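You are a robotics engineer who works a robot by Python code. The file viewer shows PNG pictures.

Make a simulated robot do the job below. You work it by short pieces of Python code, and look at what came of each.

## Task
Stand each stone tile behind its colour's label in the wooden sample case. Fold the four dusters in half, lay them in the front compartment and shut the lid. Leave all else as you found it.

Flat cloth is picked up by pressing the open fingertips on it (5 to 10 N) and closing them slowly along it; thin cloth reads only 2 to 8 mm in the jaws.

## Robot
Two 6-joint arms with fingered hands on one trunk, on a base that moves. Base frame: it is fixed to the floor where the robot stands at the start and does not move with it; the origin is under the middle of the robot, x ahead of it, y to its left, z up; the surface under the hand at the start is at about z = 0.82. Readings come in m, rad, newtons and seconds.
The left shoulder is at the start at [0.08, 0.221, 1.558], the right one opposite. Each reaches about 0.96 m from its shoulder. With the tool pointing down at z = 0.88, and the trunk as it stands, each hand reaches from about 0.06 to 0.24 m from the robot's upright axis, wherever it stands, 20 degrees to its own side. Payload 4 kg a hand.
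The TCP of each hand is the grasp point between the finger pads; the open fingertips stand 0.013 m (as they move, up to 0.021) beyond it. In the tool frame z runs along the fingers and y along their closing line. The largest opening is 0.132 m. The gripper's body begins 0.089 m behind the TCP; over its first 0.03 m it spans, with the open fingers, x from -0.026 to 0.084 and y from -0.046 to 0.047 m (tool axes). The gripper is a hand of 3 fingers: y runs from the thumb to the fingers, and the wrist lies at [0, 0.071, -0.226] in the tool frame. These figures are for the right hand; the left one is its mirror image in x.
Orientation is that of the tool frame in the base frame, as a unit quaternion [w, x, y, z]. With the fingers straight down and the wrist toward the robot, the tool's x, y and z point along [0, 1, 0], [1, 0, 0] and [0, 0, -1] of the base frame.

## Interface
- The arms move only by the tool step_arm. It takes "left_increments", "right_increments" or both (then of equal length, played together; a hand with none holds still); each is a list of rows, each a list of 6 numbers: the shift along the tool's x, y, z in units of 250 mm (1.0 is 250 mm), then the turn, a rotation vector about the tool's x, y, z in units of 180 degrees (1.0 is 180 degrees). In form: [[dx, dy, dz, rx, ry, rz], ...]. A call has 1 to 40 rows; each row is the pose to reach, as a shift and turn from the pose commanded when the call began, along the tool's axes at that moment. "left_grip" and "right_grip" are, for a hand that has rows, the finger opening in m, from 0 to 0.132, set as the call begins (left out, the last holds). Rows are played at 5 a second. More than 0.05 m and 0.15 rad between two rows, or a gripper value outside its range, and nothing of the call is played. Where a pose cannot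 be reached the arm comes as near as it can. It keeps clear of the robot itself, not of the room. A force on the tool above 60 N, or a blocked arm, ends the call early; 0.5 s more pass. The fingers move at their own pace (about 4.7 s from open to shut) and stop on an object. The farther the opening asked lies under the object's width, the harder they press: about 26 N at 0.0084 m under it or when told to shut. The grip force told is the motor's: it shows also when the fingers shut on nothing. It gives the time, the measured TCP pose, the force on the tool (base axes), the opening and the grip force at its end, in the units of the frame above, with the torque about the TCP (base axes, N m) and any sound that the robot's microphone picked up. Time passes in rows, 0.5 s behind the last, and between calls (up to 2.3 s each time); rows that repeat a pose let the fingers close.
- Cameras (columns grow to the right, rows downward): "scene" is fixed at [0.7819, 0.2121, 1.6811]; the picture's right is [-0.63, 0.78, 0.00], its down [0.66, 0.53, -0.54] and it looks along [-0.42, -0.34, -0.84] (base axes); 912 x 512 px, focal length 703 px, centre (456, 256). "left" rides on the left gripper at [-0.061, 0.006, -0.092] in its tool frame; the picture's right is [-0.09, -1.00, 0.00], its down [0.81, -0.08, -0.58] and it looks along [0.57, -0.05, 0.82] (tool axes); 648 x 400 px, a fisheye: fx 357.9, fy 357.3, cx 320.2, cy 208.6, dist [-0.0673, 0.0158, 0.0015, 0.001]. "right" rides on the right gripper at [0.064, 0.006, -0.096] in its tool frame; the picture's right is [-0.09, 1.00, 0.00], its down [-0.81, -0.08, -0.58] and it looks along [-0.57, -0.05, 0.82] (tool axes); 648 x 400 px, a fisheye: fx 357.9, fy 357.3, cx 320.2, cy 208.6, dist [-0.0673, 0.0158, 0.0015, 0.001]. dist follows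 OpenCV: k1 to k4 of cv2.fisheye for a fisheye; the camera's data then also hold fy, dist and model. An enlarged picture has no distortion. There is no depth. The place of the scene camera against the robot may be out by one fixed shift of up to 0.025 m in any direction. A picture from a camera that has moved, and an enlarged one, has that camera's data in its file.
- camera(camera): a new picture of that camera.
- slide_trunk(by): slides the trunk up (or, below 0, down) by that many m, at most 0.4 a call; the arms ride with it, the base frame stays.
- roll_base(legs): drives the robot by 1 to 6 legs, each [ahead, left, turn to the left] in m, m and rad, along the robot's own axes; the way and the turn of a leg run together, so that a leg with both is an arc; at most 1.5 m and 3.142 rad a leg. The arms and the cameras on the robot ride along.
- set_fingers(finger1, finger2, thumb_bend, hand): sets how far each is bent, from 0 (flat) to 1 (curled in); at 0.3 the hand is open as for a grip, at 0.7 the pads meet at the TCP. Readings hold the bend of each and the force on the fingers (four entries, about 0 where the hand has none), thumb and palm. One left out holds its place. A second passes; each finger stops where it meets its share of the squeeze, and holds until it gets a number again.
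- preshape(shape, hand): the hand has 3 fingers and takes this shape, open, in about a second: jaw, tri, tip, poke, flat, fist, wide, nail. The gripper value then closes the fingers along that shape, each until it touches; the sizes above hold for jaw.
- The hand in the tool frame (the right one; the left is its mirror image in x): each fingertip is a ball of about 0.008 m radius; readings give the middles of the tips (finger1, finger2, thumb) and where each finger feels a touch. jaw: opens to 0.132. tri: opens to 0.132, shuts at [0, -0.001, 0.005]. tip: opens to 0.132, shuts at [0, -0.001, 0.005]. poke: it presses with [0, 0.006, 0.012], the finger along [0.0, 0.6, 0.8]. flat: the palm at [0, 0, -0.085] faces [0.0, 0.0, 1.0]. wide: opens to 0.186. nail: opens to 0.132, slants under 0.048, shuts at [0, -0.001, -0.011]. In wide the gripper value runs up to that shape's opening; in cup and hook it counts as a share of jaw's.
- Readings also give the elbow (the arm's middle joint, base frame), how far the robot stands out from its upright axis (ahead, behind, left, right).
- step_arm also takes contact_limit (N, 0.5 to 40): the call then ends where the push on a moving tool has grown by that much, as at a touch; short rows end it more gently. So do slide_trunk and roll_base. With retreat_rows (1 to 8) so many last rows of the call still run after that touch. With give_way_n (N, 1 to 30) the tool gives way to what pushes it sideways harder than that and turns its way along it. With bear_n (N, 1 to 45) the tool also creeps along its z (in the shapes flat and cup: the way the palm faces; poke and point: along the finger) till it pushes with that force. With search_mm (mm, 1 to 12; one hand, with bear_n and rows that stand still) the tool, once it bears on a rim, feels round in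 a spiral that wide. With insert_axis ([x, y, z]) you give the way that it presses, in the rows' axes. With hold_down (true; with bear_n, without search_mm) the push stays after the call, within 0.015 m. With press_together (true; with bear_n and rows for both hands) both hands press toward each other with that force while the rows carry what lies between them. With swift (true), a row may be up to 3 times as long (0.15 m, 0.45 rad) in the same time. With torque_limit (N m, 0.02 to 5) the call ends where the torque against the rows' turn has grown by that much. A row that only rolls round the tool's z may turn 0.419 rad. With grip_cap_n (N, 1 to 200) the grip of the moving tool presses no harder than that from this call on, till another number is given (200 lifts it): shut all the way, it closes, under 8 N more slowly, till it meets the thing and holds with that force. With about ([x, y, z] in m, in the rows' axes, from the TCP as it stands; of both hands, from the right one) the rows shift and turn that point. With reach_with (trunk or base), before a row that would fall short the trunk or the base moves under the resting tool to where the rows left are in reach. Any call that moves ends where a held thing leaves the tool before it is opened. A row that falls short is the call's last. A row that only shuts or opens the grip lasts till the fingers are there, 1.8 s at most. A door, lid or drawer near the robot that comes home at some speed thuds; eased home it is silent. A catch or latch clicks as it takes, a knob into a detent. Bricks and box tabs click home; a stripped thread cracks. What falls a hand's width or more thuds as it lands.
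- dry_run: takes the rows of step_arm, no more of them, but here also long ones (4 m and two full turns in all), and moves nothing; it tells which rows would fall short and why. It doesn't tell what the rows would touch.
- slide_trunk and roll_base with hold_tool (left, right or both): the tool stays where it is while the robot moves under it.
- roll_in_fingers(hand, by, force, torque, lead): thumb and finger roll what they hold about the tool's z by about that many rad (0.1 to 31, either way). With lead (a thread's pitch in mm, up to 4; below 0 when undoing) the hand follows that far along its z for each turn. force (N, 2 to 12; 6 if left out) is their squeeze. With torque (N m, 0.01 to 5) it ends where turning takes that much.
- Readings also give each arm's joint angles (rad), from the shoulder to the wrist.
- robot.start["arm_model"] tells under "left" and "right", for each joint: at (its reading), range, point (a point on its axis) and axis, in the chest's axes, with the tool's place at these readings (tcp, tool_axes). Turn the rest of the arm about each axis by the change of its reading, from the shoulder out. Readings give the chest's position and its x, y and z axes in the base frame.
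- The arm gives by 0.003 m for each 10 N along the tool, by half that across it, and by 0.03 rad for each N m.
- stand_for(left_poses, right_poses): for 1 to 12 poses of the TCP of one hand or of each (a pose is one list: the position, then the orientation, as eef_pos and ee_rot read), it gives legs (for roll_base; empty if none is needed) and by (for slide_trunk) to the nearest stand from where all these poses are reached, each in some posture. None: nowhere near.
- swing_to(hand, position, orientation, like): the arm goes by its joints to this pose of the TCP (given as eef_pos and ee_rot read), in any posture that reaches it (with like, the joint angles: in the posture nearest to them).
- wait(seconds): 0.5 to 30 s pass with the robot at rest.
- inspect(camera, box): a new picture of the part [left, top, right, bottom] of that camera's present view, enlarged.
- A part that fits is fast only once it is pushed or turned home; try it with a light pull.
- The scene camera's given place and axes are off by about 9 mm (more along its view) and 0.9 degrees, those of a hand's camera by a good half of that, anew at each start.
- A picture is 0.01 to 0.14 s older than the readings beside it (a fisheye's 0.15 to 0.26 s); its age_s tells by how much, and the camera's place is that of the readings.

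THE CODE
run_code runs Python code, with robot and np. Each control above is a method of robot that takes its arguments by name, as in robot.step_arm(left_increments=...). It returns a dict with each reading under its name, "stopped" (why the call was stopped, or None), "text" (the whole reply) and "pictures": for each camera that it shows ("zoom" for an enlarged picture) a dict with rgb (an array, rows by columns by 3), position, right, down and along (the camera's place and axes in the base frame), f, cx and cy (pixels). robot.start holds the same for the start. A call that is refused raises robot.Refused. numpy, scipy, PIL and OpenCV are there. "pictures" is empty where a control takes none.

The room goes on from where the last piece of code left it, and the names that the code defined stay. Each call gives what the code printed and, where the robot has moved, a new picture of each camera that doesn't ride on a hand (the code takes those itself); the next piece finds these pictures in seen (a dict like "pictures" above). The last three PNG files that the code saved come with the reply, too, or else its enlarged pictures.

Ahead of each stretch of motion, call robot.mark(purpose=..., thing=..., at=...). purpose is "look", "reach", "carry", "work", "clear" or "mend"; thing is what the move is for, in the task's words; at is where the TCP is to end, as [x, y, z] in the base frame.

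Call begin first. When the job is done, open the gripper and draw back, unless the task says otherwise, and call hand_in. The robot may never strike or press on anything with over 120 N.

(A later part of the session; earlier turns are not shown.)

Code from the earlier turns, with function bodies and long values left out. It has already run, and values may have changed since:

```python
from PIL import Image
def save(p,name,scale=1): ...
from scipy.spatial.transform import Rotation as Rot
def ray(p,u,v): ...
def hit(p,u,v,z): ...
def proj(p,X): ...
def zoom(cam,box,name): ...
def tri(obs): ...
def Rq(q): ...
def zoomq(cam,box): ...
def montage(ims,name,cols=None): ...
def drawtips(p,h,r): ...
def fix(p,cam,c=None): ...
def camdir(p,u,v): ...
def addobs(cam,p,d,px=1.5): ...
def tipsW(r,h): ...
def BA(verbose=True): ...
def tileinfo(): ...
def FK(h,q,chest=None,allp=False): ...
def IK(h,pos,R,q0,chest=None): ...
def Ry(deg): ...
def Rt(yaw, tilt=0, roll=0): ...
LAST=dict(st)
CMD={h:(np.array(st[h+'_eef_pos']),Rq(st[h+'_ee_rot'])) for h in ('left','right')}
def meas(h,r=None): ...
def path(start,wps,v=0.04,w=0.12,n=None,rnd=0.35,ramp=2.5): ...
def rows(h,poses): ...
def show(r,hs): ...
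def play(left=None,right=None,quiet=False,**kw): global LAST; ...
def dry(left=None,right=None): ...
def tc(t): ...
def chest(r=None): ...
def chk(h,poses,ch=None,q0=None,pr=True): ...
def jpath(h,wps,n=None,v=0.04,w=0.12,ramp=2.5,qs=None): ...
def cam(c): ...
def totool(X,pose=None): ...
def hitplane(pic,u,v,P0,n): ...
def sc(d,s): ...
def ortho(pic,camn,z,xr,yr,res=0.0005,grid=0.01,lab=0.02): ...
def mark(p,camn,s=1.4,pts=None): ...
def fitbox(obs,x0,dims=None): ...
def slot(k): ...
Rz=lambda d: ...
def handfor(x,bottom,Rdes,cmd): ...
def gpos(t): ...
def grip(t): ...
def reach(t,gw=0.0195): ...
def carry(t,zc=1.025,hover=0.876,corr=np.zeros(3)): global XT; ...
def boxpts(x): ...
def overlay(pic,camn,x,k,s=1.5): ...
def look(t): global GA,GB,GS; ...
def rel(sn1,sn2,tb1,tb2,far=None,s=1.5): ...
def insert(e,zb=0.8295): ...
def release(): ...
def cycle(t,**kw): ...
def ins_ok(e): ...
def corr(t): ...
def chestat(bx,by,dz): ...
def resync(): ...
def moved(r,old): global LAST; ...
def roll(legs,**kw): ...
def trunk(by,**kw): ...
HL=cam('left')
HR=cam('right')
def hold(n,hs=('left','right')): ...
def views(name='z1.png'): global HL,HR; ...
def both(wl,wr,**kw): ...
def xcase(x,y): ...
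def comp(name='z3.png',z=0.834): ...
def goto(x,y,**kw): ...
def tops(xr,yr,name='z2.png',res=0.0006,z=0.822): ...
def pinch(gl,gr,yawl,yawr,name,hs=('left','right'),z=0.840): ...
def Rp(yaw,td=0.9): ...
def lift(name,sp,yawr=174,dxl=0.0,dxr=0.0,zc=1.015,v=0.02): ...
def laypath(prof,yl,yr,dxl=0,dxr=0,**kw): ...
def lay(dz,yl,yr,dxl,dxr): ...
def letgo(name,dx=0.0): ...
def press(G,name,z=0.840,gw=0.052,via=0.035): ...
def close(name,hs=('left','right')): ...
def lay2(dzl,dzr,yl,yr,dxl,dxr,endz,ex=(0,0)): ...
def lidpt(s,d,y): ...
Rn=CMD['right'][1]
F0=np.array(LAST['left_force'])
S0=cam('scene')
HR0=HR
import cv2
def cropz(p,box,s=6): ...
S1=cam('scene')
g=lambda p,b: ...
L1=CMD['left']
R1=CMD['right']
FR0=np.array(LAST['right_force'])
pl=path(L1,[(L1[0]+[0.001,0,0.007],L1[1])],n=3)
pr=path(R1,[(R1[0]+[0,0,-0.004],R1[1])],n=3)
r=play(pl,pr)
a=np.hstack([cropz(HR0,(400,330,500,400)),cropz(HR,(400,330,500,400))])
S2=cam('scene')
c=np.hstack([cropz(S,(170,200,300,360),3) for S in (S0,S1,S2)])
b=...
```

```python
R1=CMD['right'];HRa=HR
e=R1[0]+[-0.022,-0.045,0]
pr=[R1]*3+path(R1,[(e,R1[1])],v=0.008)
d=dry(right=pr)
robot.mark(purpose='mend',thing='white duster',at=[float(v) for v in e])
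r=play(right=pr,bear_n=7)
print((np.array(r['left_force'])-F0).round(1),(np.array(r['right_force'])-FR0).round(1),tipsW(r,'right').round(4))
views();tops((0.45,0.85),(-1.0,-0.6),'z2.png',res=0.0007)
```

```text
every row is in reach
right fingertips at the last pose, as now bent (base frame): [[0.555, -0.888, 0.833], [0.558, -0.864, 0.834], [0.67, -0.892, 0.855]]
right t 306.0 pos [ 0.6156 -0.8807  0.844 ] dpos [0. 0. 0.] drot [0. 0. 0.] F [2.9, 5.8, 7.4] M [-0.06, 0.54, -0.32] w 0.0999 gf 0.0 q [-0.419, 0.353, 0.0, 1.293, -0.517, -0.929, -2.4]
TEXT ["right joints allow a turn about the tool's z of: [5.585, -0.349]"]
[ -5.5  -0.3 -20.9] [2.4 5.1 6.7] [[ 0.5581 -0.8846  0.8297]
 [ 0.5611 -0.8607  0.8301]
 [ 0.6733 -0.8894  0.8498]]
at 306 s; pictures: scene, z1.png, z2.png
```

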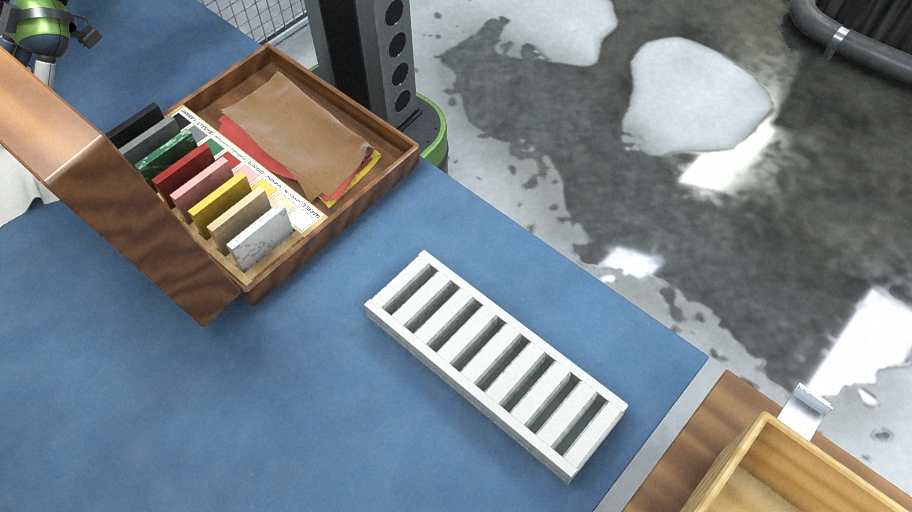

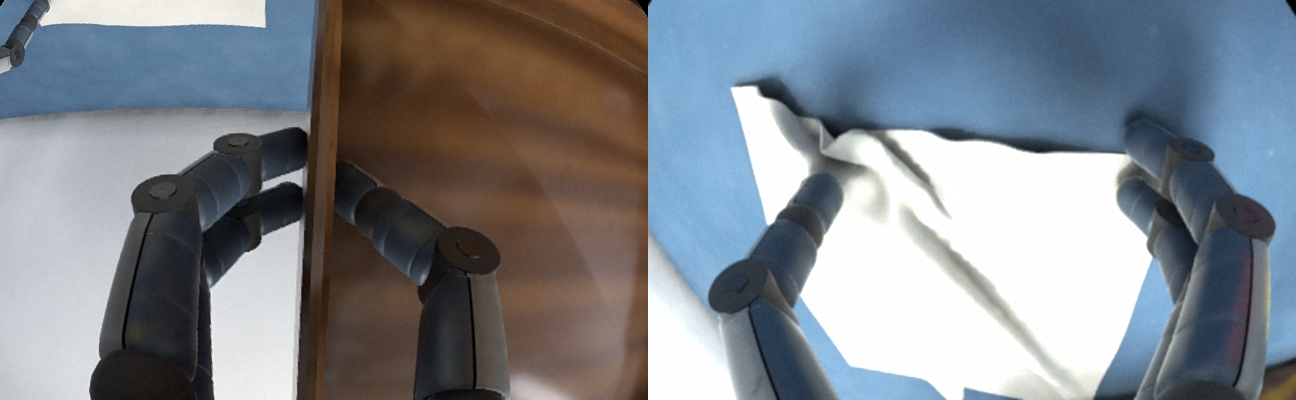

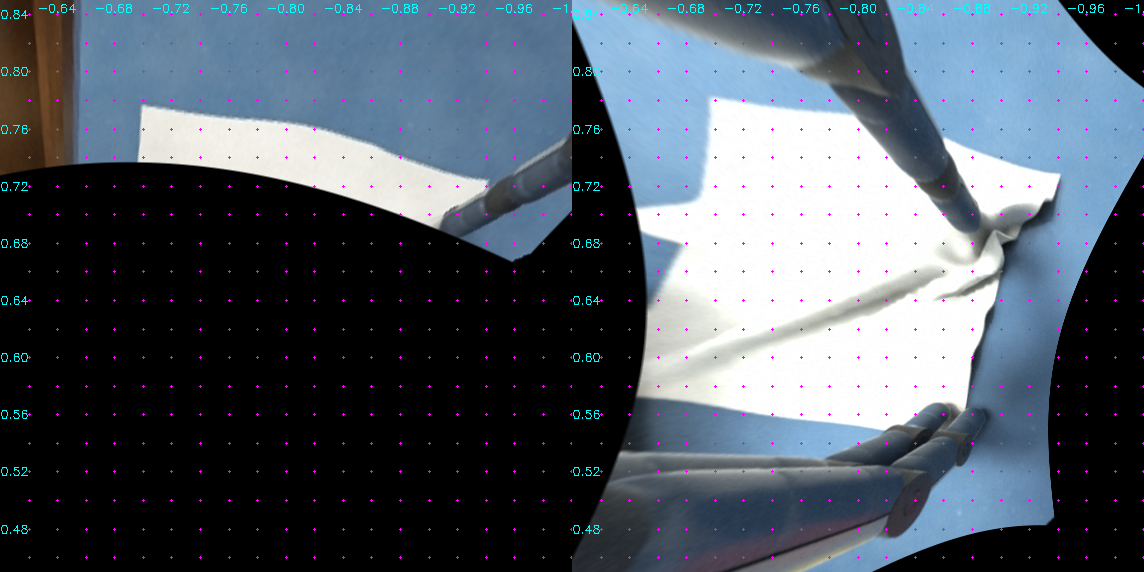

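```python
L2=CMD['left'];HLa=HL;HRa=HR;S2=cam('scene')
e=L2[0]+[0.0,0.012,0.010]
robot.mark(purpose='mend',thing='case corner resting on the white duster',at=[float(v) for v in e])
pl=path(L2,[(e,L2[1])],n=6)+[(e,L2[1])]*2
r=play(left=pl)
print((np.array(r['left_force'])-F0).round(1),r['left_finger forces'],r['left_fingertips'],(np.array(r['right_force'])-FR0).round(1))
views();S3=cam('scene')
for nm,b in (('rear right',(125,95,185,135)),('front right',(245,35,295,70)),('front left',(385,125,431,165)),('rear left',(225,270,275,312))):
    print(nm,np.round(cv2.phaseCorrelate(g(S0,b),g(S3,b))[0],2))
b=np.hstack([cropz(S,(60,30,300,200),2.5) for S in (S0,S3)]);Image.fromarray(b).save('z2.png')
```

```text
left t 308.1 pos [ 0.6404 -0.6392  1.0182] dpos [ 0.7 -6.2 -4.6] drot [-0.2  0.2 -0.4] F [-2.8, -10.0, -20.5] M [0.08, -0.18, 0.09] w 0.003 gf 26.1 q [-0.162, 0.225, 0.0, 1.834, -0.815, -1.417, -1.304]
TEXT ["left joints allow a turn about the tool's z of: [1.396, -1.222]"]
[ -5.3  -8.1 -19.3] [14.6, 12.9, 0.0, 0.1, 19.8, 0.0] [[-0.012, 0.0116, 0.0063], [0.0123, 0.0123, 0.0058], [-0.0002, -0.0071, 0.0025]] [0.6 4.  7.3]
rear right [-0.5  -3.29]
front right [ 0.13 -0.47]
front left [0.26 0.04]
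rear left [0.68 1.18]
at 308 s; pictures: scene, z1.png, z2.png
```

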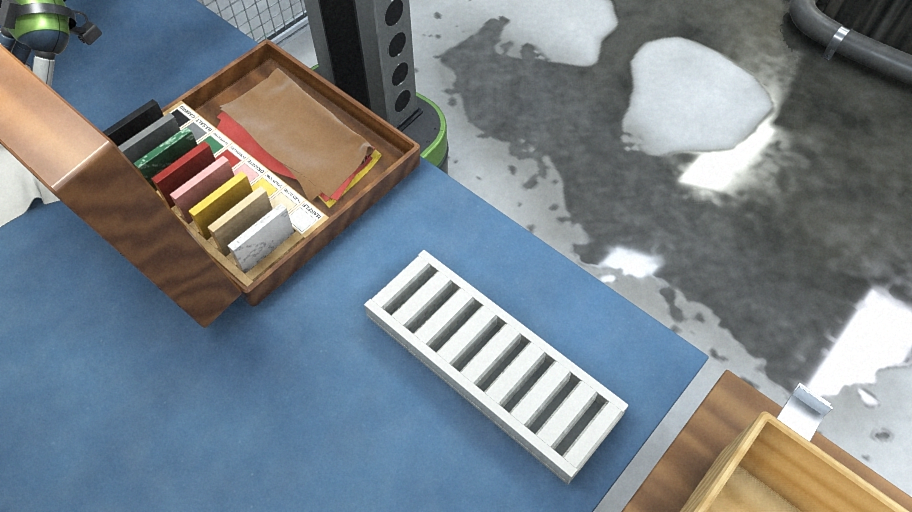

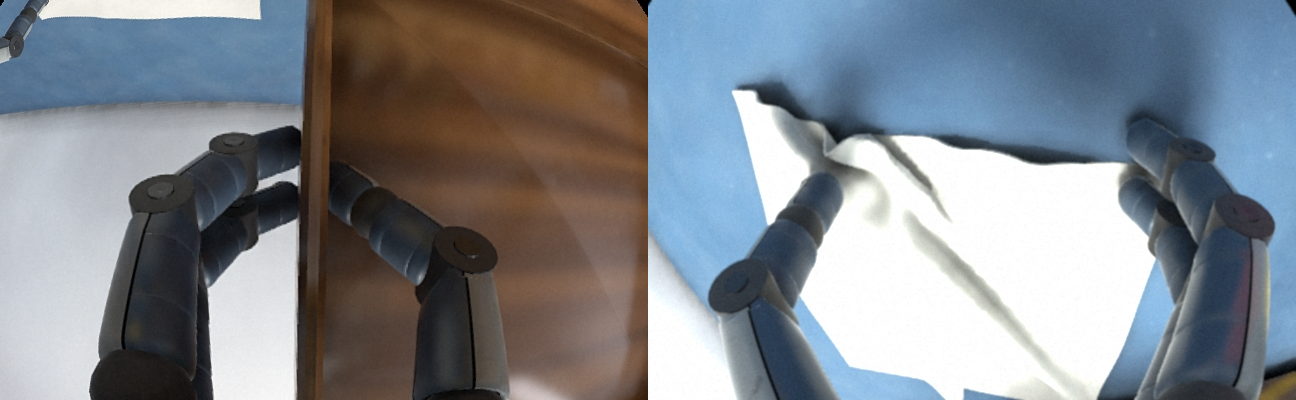

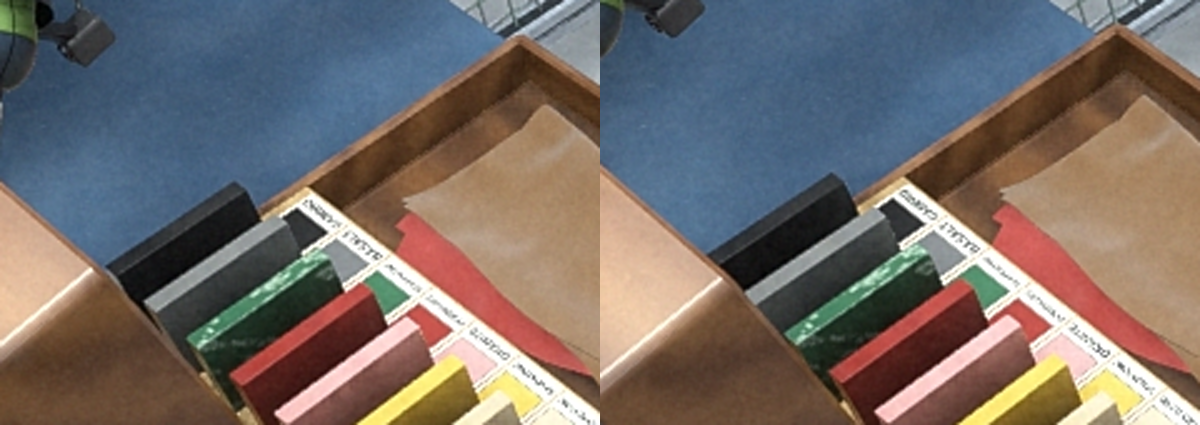

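```python
R1=CMD['right'];HRa=HR
e=R1[0]+[-0.022,-0.022,0]
pr=path(R1,[(e,R1[1])],v=0.008)
robot.mark(purpose='mend',thing='white duster',at=[float(v) for v in e])
r=play(right=pr,bear_n=7)
print((np.array(r['left_force'])-F0).round(1),(np.array(r['right_force'])-FR0).round(1),r['right_finger forces'],tipsW(r,'right').round(4))
views();tops((0.45,0.85),(-1.0,-0.6),'z2.png',res=0.0007)
```

```text
right t 310.2 pos [ 0.5945 -0.9048  0.8438] dpos [0. 0. 0.] drot [0. 0. 0.] F [5.1, 4.3, 10.1] M [-0.13, 0.52, -0.19] w 0.0991 gf 0.0 q [-0.394, 0.269, 0.0, 1.412, -0.487, -0.946, -2.45]
TEXT ["right joints allow a turn about the tool's z of: [5.585, -0.349]"]
[ -5.5  -8.1 -19.1] [4.6 3.6 9.4] [9.5, 0.0, 0.1, 0.1, 0.1, 0.0] [[ 0.5396 -0.9087  0.8283]
 [ 0.5407 -0.8837  0.8295]
 [ 0.6522 -0.9133  0.8497]]
at 310 s; pictures: scene, z1.png, z2.png
```

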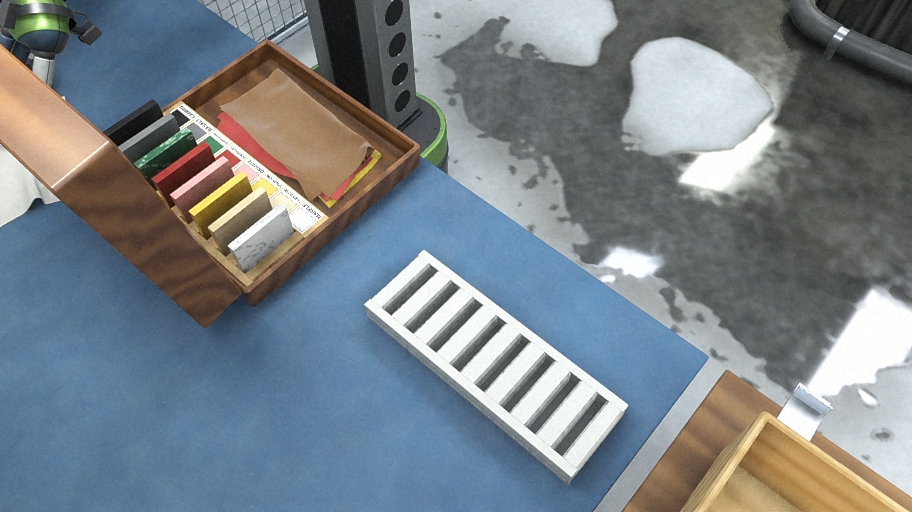

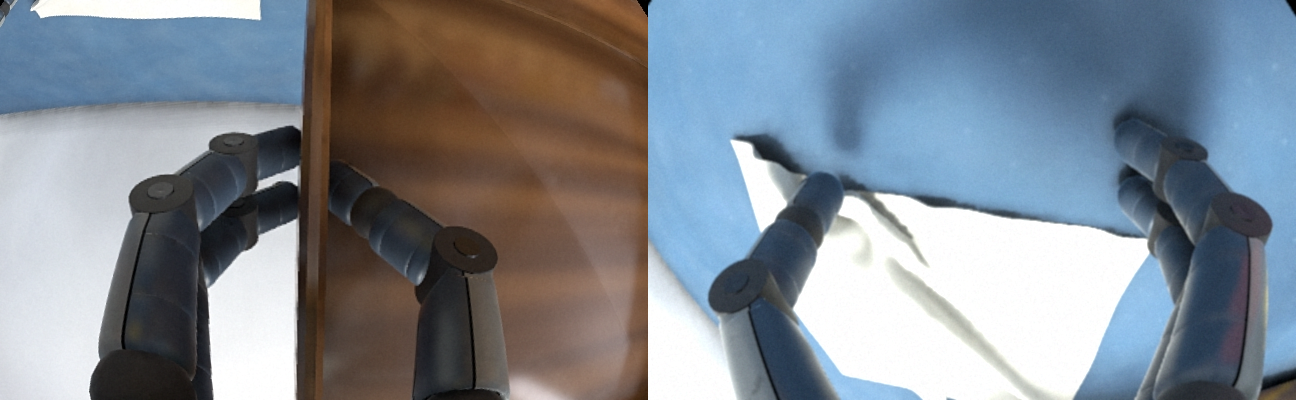

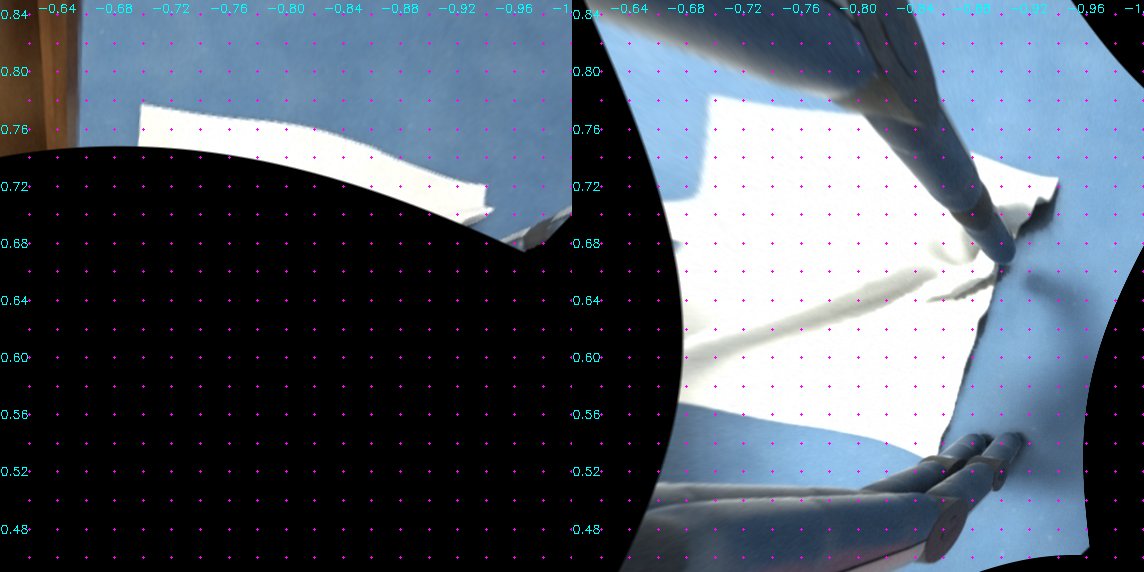

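```python
R1=CMD['right']
e=np.array([0.645,-0.832,0.862])
pr=path(R1,[(R1[0]+[0.002,0.004,0.02],R1[1]),(e+[-0.01,-0.015,0.006],Rn),(e,Rn)],v=0.02)
d=dry(right=pr);assert 'every row is in reach' in d['text']
robot.mark(purpose='mend',thing='white duster',at=[float(v) for v in e])
r=play(right=pr)
print((np.array(r['left_force'])-F0).round(1),tipsW(r,'right').round(4))
views();tops((0.45,0.85),(-1.0,-0.6),'z2.png',res=0.0007);save(zoomq('right',[380,320,500,400]),'z3.png')
```

```text
every row is in reach
right fingertips at the last pose, as now bent (base frame): [[0.588, -0.838, 0.841], [0.588, -0.813, 0.842], [0.7, -0.841, 0.863]]
right t 312.3 pos [ 0.6418 -0.8334  0.8561] dpos [-3.2 -1.4 -5.9] drot [-0.3 -0.4  0.2] F [0.3, 0.6, 0.6] M [-0.11, 0.06, -0.03] w 0.101 gf 0.2 q [-0.483, 0.48, 0.0, 1.127, -0.586, -0.911, -2.316]
TEXT ["right joints allow a turn about the tool's z of: [1.396, -0.349]"]
[ -5.1  -7.7 -19.5] [[ 0.5837 -0.8368  0.8398]
 [ 0.588  -0.813   0.8409]
 [ 0.6995 -0.8413  0.863 ]]
at 312 s; pictures: scene, z1.png, z2.png, z3.png
```

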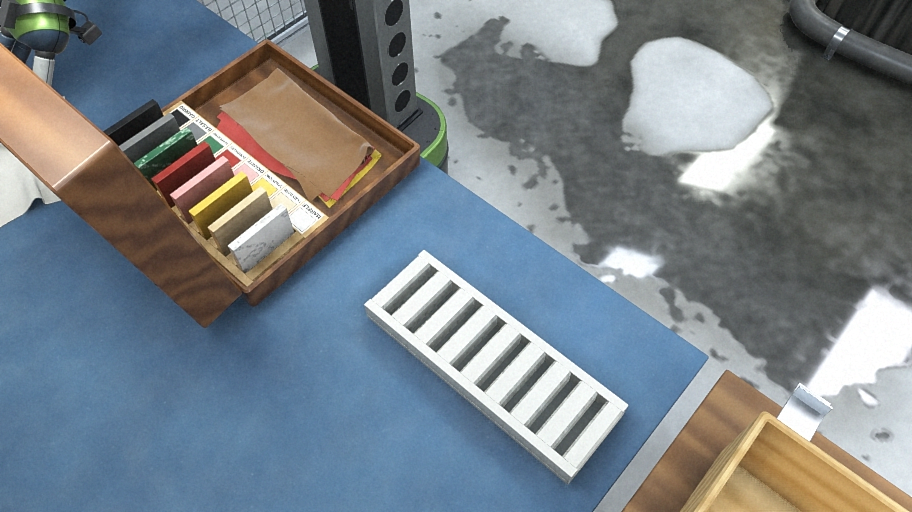

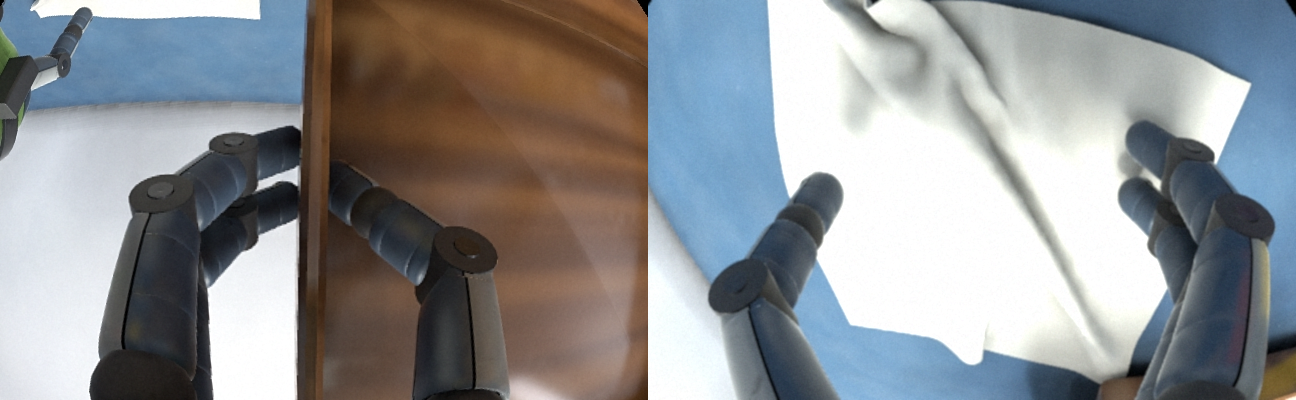

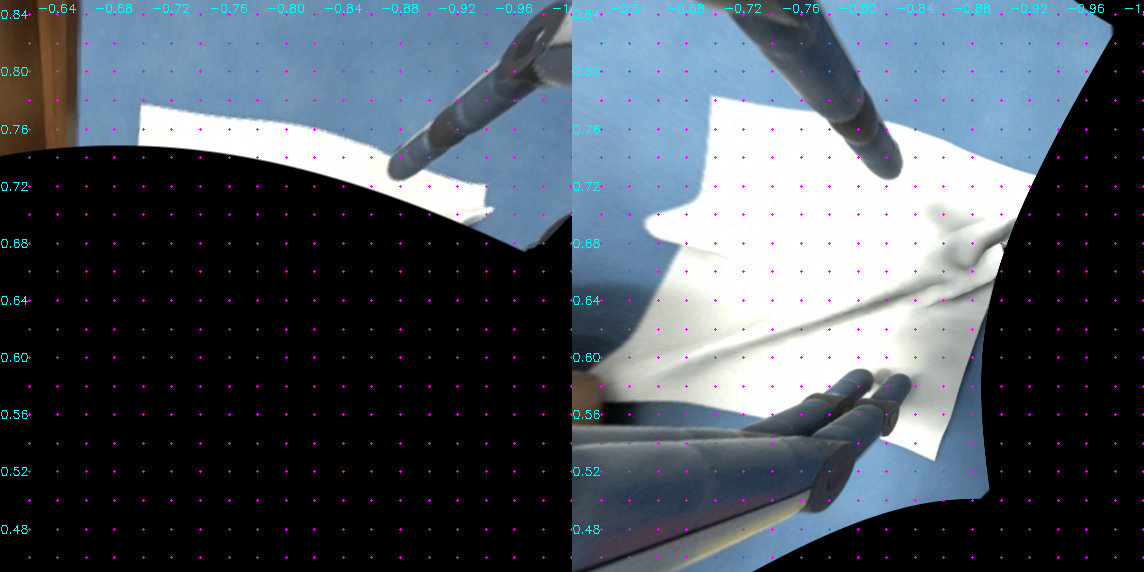

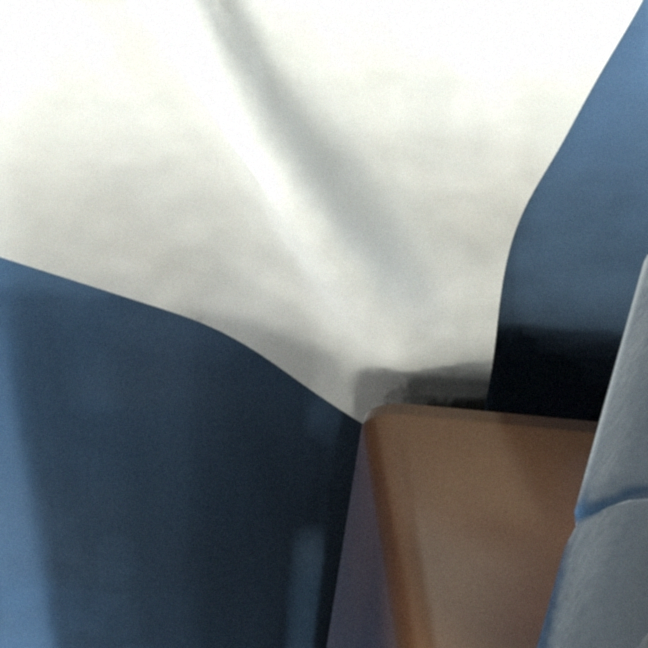

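```python
R1=CMD['right'];HRa=HR;FR0=np.array(LAST['right_force'])
Rn2=Rot.from_euler('x',2.0,degrees=True).as_matrix()@Rn
print((Rn2@np.array(LAST['right_fingertips']).T).T.round(4),(Rn@np.array(LAST['right_fingertips']).T).T.round(4))
```

```text
[[-0.0582 -0.0025 -0.0161]
 [-0.0538  0.0212 -0.014 ]
 [ 0.0577 -0.0084  0.0061]] [[-0.0582 -0.0031 -0.016 ]
 [-0.0538  0.0207 -0.0148]
 [ 0.0577 -0.0081  0.0064]]
at 312 s; pictures: none, as the robot has not moved
```

```python
Rn2=Rot.from_euler('x',-2.0,degrees=True).as_matrix()@Rn
p0=meas('right')[0];a=p0+[0.002,0,-0.004]
r=play(right=path(R1,[(a,Rn2)],n=2))
R1=CMD['right'];e=R1[0]+[-0.025,-0.04,0]
pr=[R1]*3+path(R1,[(e,R1[1])],v=0.007)
robot.mark(purpose='mend',thing='white duster',at=[float(v) for v in e])
r=play(right=pr,bear_n=7)
print((np.array(r['left_force'])-F0).round(1),(np.array(r['right_force'])-FR0).round(1),r['right_finger forces'],tipsW(r,'right').round(4))
views();tops((0.45,0.85),(-1.0,-0.6),'z2.png',res=0.0007)
```

```text
right t 313.2 pos [ 0.6409 -0.8349  0.8463] dpos [-2.9 -1.5 -5.8] drot [-0.4 -0.4  0.4] F [0.2, 1.2, 0.9] M [-0.18, 0.06, -0.07] w 0.101 gf 0.2 q [-0.496, 0.49, 0.0, 1.08, -0.635, -0.901, -2.292]
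TEXT ["right joints allow a turn about the tool's z of: [1.222, -0.349]"]
right t 316.5 pos [ 0.6192 -0.8717  0.8451] dpos [0. 0. 0.] drot [0. 0. 0.] F [3.1, 6.5, 8.7] M [-0.09, 0.47, -0.4] w 0.1007 gf 0.1 q [-0.449, 0.377, 0.0, 1.255, -0.572, -0.93, -2.375]
TEXT ["right joints allow a turn about the tool's z of: [2.094, -0.349]"]
[ -5.4  -8.  -19.8] [2.8 5.9 8.1] [0.0, 0.0, 0.0, 0.0, 0.1, 0.0] [[ 0.5631 -0.8759  0.83  ]
 [ 0.5623 -0.8522  0.8294]
 [ 0.6769 -0.8797  0.8518]]
at 317 s; pictures: scene, z1.png, z2.png
```

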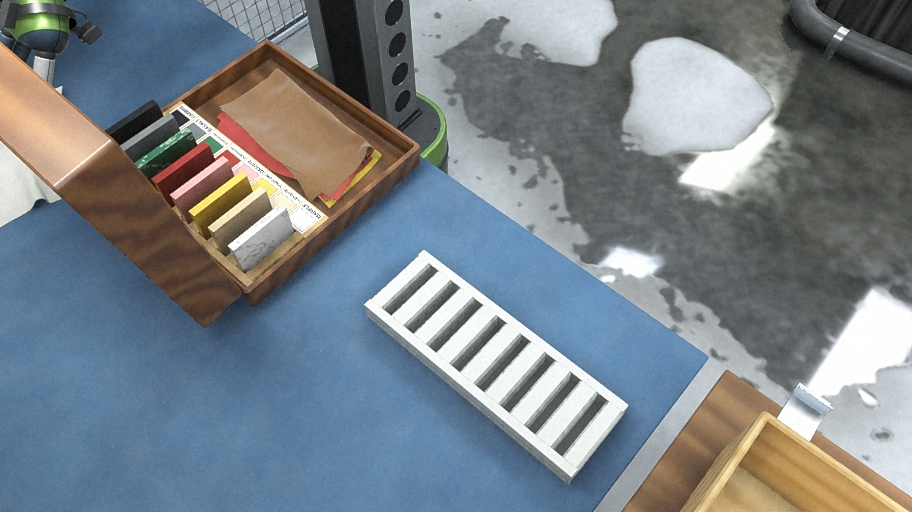

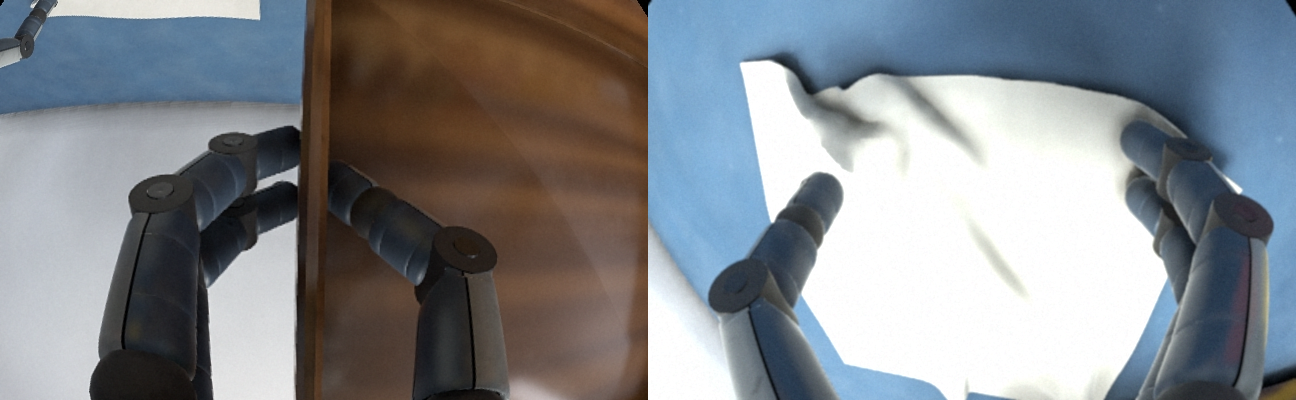

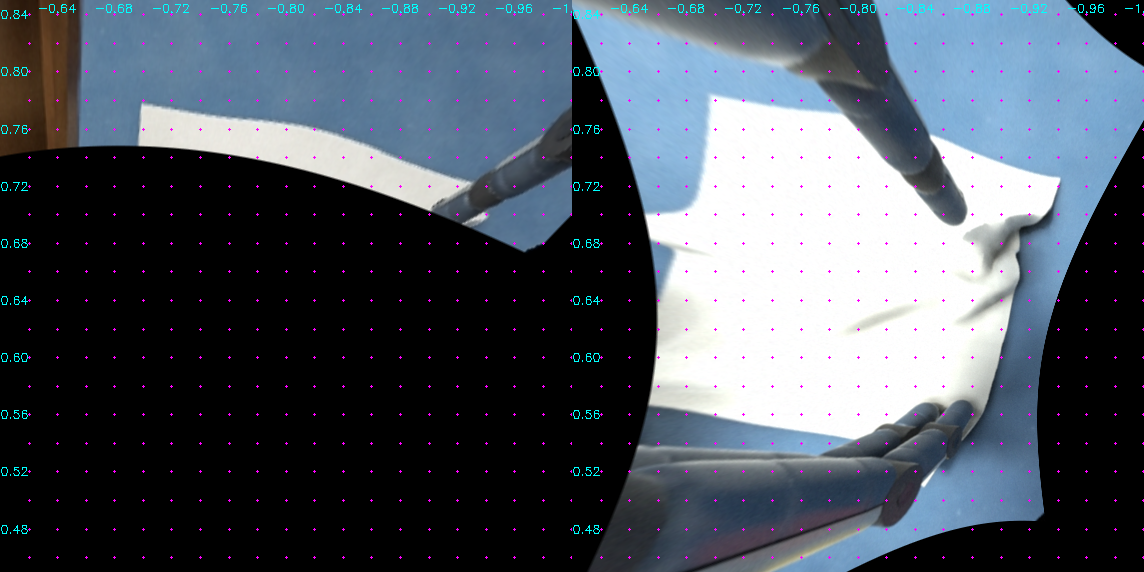

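```python
R1=CMD['right']
e=np.array([0.622,-0.842,0.872]);Rq_=Rp(170,-0.4)
pr=path(R1,[(R1[0]+[0,0.001,0.016],R1[1]),(e,Rq_)],v=0.014,w=0.06)
d=dry(right=pr);assert 'every row is in reach' in d['text']
robot.mark(purpose='mend',thing='white duster',at=[0.622,-0.842,0.835])
r=play(right=pr[:2]+[pr[1]]*0,quiet=True) if False else None
r=play(right=pr)
print((np.array(r['left_force'])-F0).round(1),tipsW(r,'right').round(4))
views();tops((0.45,0.85),(-1.0,-0.6),'z2.png',res=0.0007);save(zoomq('right',[380,320,500,400]),'z3.png')
```

```text
every row is in reach
right fingertips at the last pose, as now bent (base frame): [[0.561, -0.847, 0.86], [0.561, -0.823, 0.861], [0.678, -0.855, 0.864]]
right t 318.6 pos [ 0.6199 -0.8451  0.8668] dpos [-2.1 -3.1 -5.2] drot [-0.3 -0.5  0.3] F [-0.6, -0.2, 0.0] M [0.01, -0.11, 0.0] w 0.101 gf 0.1 q [-0.459, 0.506, 0.0, 1.162, -0.454, -1.098, -2.424]
TEXT ["right joints allow a turn about the tool's z of: [1.222, -0.349]"]
[ -4.9  -7.4 -19.6] [[ 0.5603 -0.8471  0.8615]
 [ 0.565  -0.8229  0.8594]
 [ 0.6776 -0.8549  0.864 ]]
at 319 s; pictures: scene, z1.png, z2.png, z3.png
```

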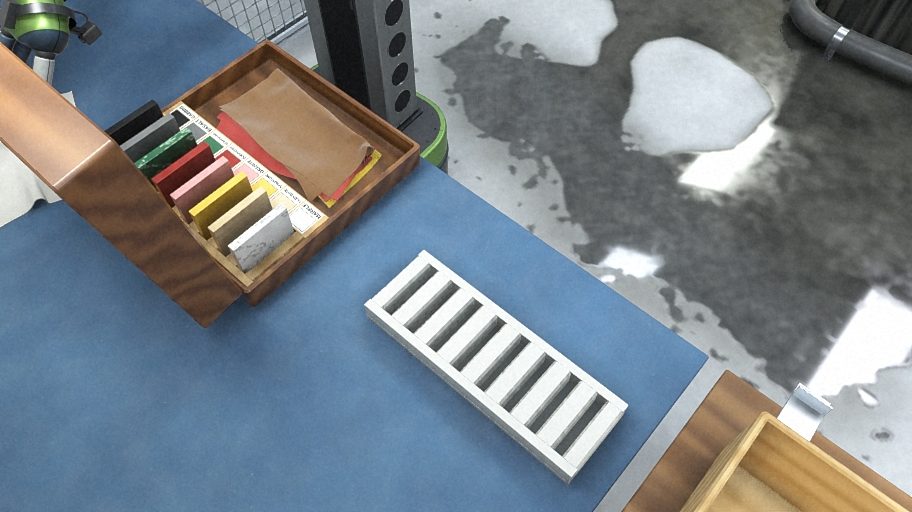

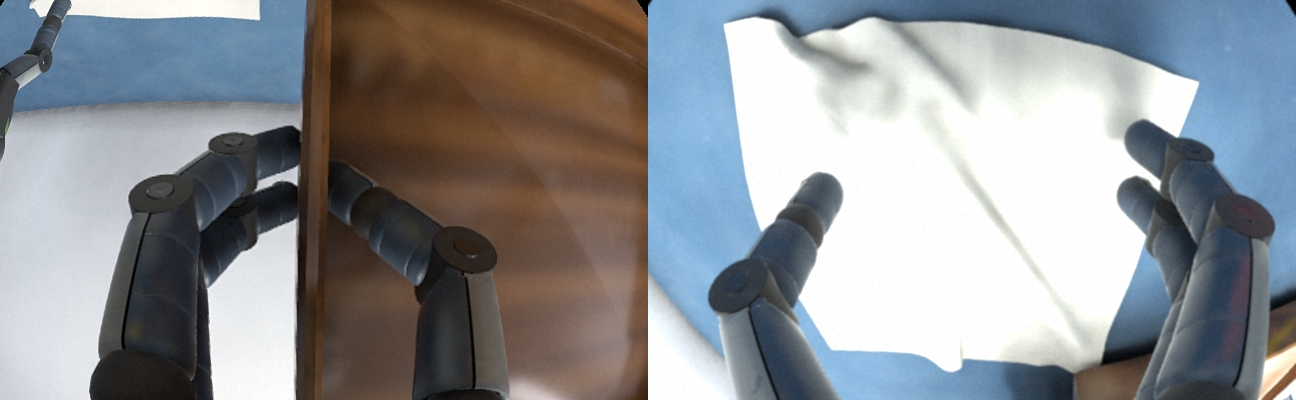

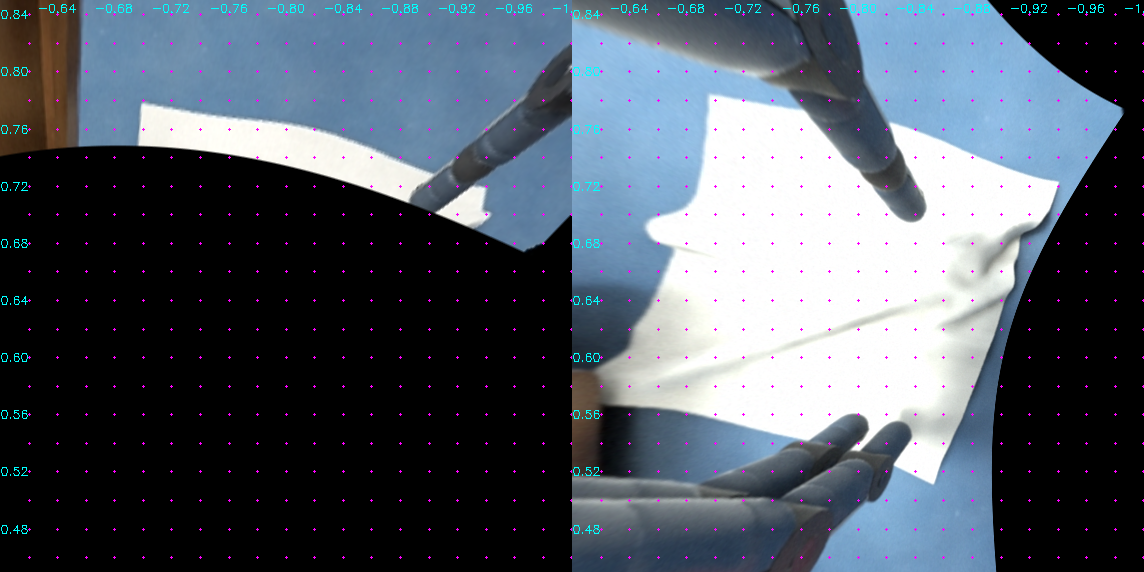

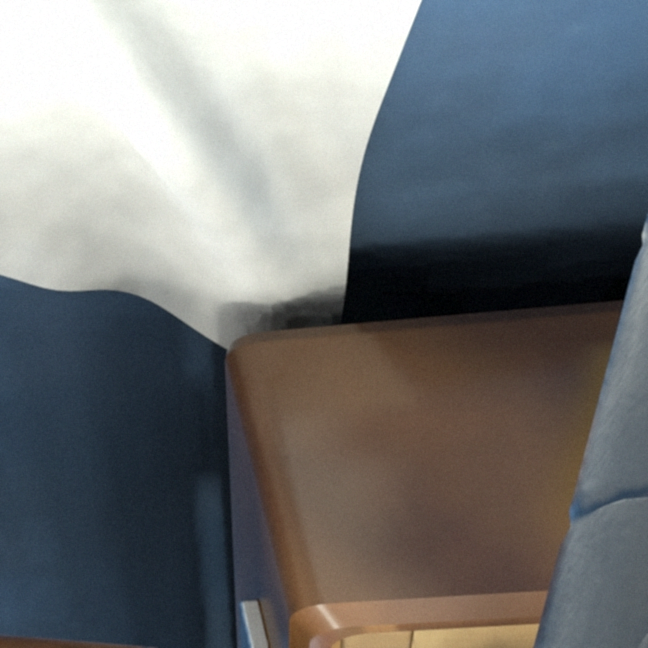

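```python
r=press({'right':((0.642,-0.850),Rp(164,-0.4))},'white duster',z=0.843,gw=0.066,via=0.02)
print((np.array(r['left_force'])-F0).round(1),r['right_finger forces'])
views()
```

```text
every row is in reach
right fingertips at the last pose, as now bent (base frame): [[0.581, -0.849, 0.832], [0.587, -0.826, 0.831], [0.697, -0.869, 0.835]]
right t 320.2 pos [ 0.6399 -0.8533  0.8376] dpos [-2.1 -3.3 -5.4] drot [-0.4 -0.2  0.4] F [-0.2, 0.2, 0.2] M [-0.01, -0.03, 0.03] w 0.0651 gf 0.0 q [-0.44, 0.585, 0.0, 0.946, -0.532, -1.021, -2.264]
TEXT ["right joints allow a turn about the tool's z of: [0.698, -0.524]"]
right t 321.5 pos [ 0.6408 -0.853   0.835 ] dpos [0. 0. 0.] drot [0. 0. 0.] F [-0.7, -1.9, 8.8] M [0.15, 0.4, 0.1] w 0.0656 gf 0.1 q [-0.438, 0.599, 0.0, 0.915, -0.527, -1.007, -2.26]
TEXT ["right joints allow a turn about the tool's z of: [0.698, -0.524]"]
right dF [-0.5 -2.1  8.6] dM [0.16 0.43 0.07] tips z [0.8293 0.8297 0.8315] tilt [ 0.21 -0.27]
[ -5.   -6.9 -20. ] [0.1, 0.1, 0.0, 0.1, 0.0, 0.1]
at 322 s; pictures: scene, z1.png
```

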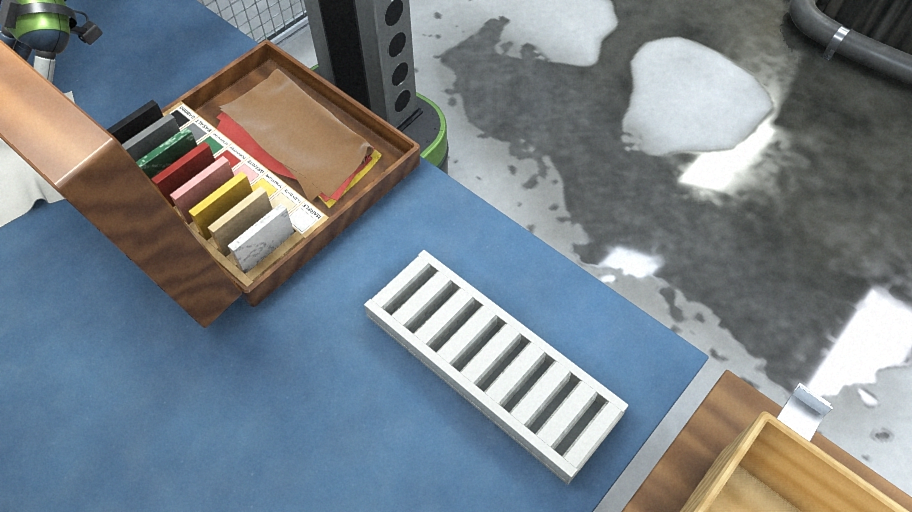

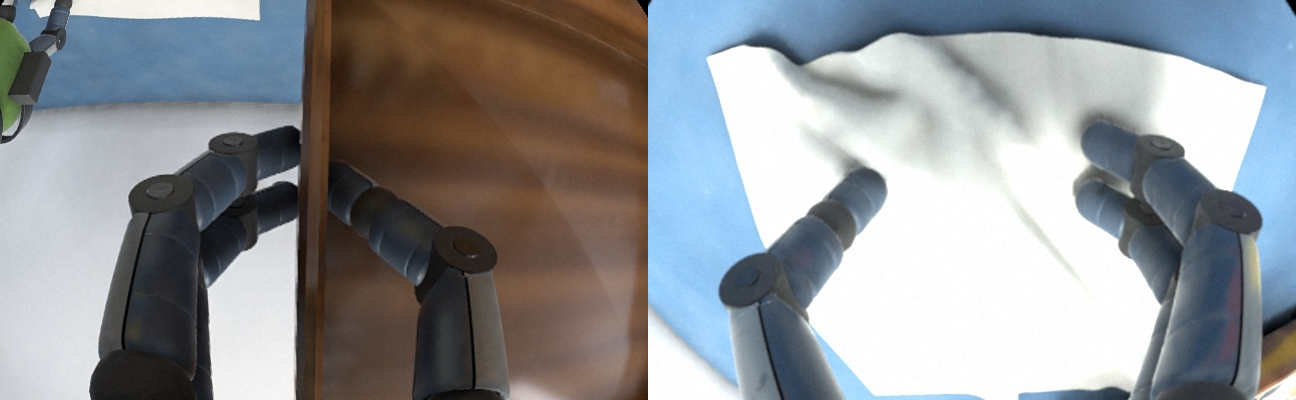

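```python
R1=CMD['right'];M0=np.array([-0.01,-0.03,0.03]);FR0=np.array([-0.2,0.2,0.2])
xt=R1[1][:,0]
Rt2=Rot.from_rotvec(-np.radians(1.7)*xt).as_matrix()@R1[1]
tp=np.array(LAST['right_fingertips']);print((R1[1]@tp.T).T[:,2].round(4),(Rt2@tp.T).T[:,2].round(4))
```

```text
[-0.0057 -0.0053 -0.0035] [-0.0044 -0.0041 -0.0048]
at 322 s; pictures: none, as the robot has not moved
```

```python
Rt2=Rot.from_rotvec(-np.radians(1.6)*xt).as_matrix()@R1[1]
r=play(right=path(R1,[(R1[0],Rt2)],n=2)+[(R1[0],Rt2)],bear_n=8)
print('dF',(np.array(r['right_force'])-FR0).round(1),'dM',(np.array(r['right_moment'])-M0).round(2),tipsW(r,'right')[:,2].round(4))
```

```text
right t 322.5 pos [ 0.6408 -0.8529  0.8346] dpos [0. 0. 0.] drot [0. 0. 0.] F [-1.0, -0.3, 7.1] M [-0.04, 0.06, 0.02] w 0.0653 gf 0.0 q [-0.433, 0.611, 0.0, 0.897, -0.51, -1.014, -2.274]
TEXT ["right joints allow a turn about the tool's z of: [0.698, -0.524]"]
dF [-0.8 -0.5  6.9] dM [-0.03  0.09 -0.01] [0.8299 0.83   0.8303]
at 323 s; pictures: scene
```

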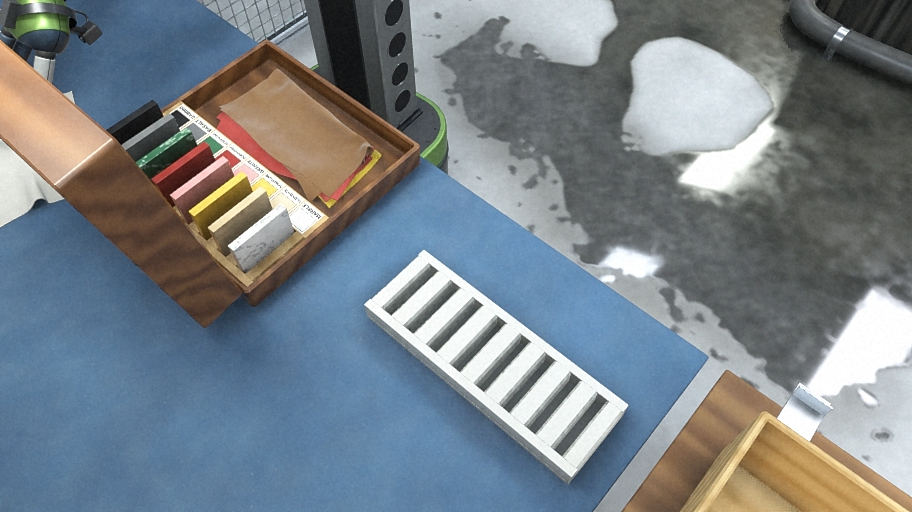

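```python
R1=CMD['right'];yt=R1[1][:,1]*[1,1,0]
e=R1[0]+0.022*yt+[0,0.006,0]
pr=[(R1[0]+(e-R1[0])*min(1,(i+1)/11),R1[1]) for i in range(13)]
robot.mark(purpose='mend',thing='white duster',at=[float(v) for v in e])
r=play(right=pr,bear_n=7,right_grip=0.0)
print(r['right_fingertips'],r['right_finger forces'],(np.array(r['left_force'])-F0).round(1))
views()
```

```text
right t 325.8 pos [ 0.6191 -0.8404  0.8356] dpos [0. 0. 0.] drot [0. 0. 0.] F [1.0, -1.6, 6.5] M [0.03, 0.07, 0.0] w 0.0032 gf 0.0 q [-0.469, 0.553, 0.0, 0.995, -0.52, -1.065, -2.257]
TEXT ["right joints allow a turn about the tool's z of: [0.873, -0.524]"]
[[0.0116, 0.0116, 0.0053], [-0.0121, 0.0061, 0.0057], [0.0006, -0.014, 0.0052]] [0.1, 0.0, 0.1, 0.0, 3.6, 0.0] [ -4.6  -7.  -19.6]
at 326 s; pictures: scene, z1.png
```

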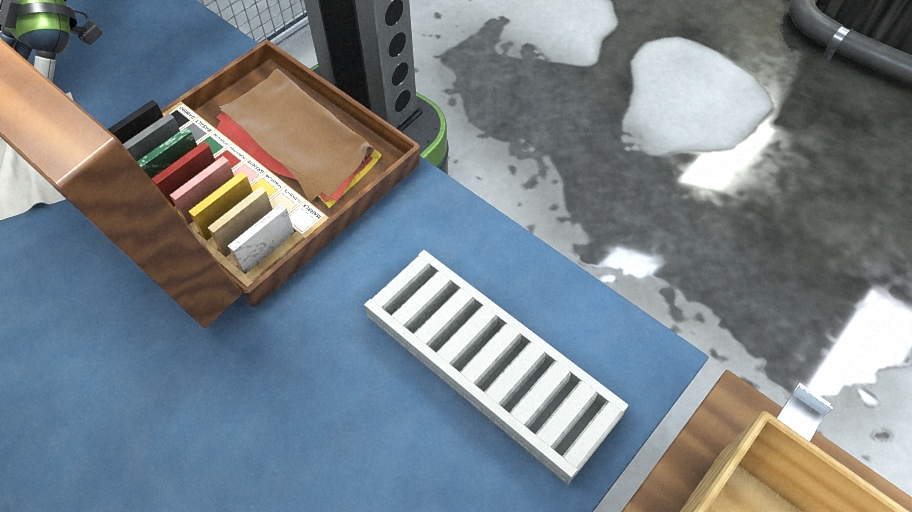

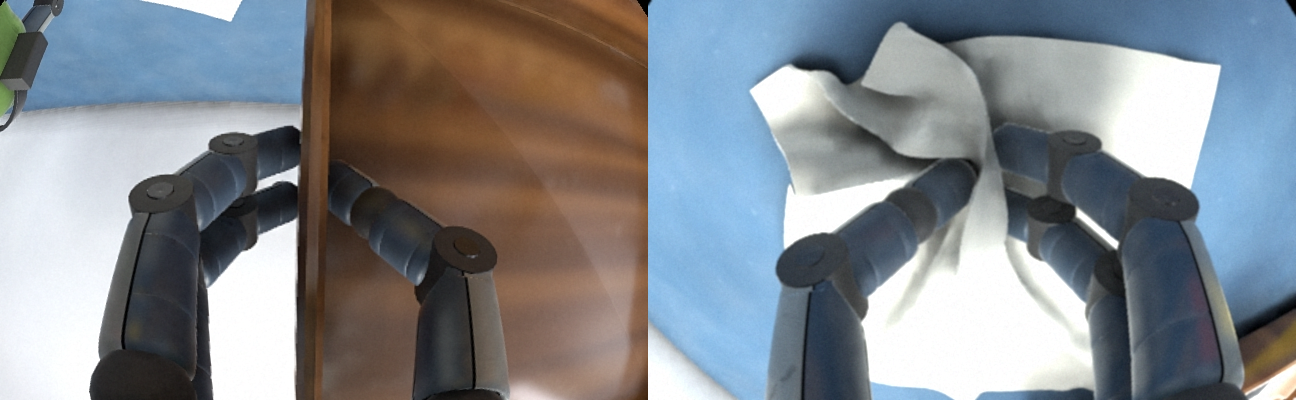

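```python
r=play(**hold(4,('right',)),bear_n=5,right_grip=0.0)
print(r['right_fingertips'],r['right_finger forces'],(np.array(r['left_force'])-F0).round(1))
views()
```

```text
right t 327.1 pos [ 0.6193 -0.8404  0.835 ] dpos [0. 0. 0.] drot [0. 0. 0.] F [-1.1, 0.4, 5.2] M [0.04, 0.06, 0.03] w 0.0 gf 26.4 q [-0.468, 0.553, 0.0, 0.995, -0.517, -1.065, -2.258]
TEXT ["right joints allow a turn about the tool's z of: [0.873, -0.524]"]
[[0.0127, 0.006, 0.0037], [-0.0124, 0.0046, 0.0051], [0.0002, -0.0046, 0.003]] [0.0, 0.0, 0.1, 0.0, 0.0, 0.0] [ -4.8  -6.7 -19.7]
at 327 s; pictures: scene, z1.png
```

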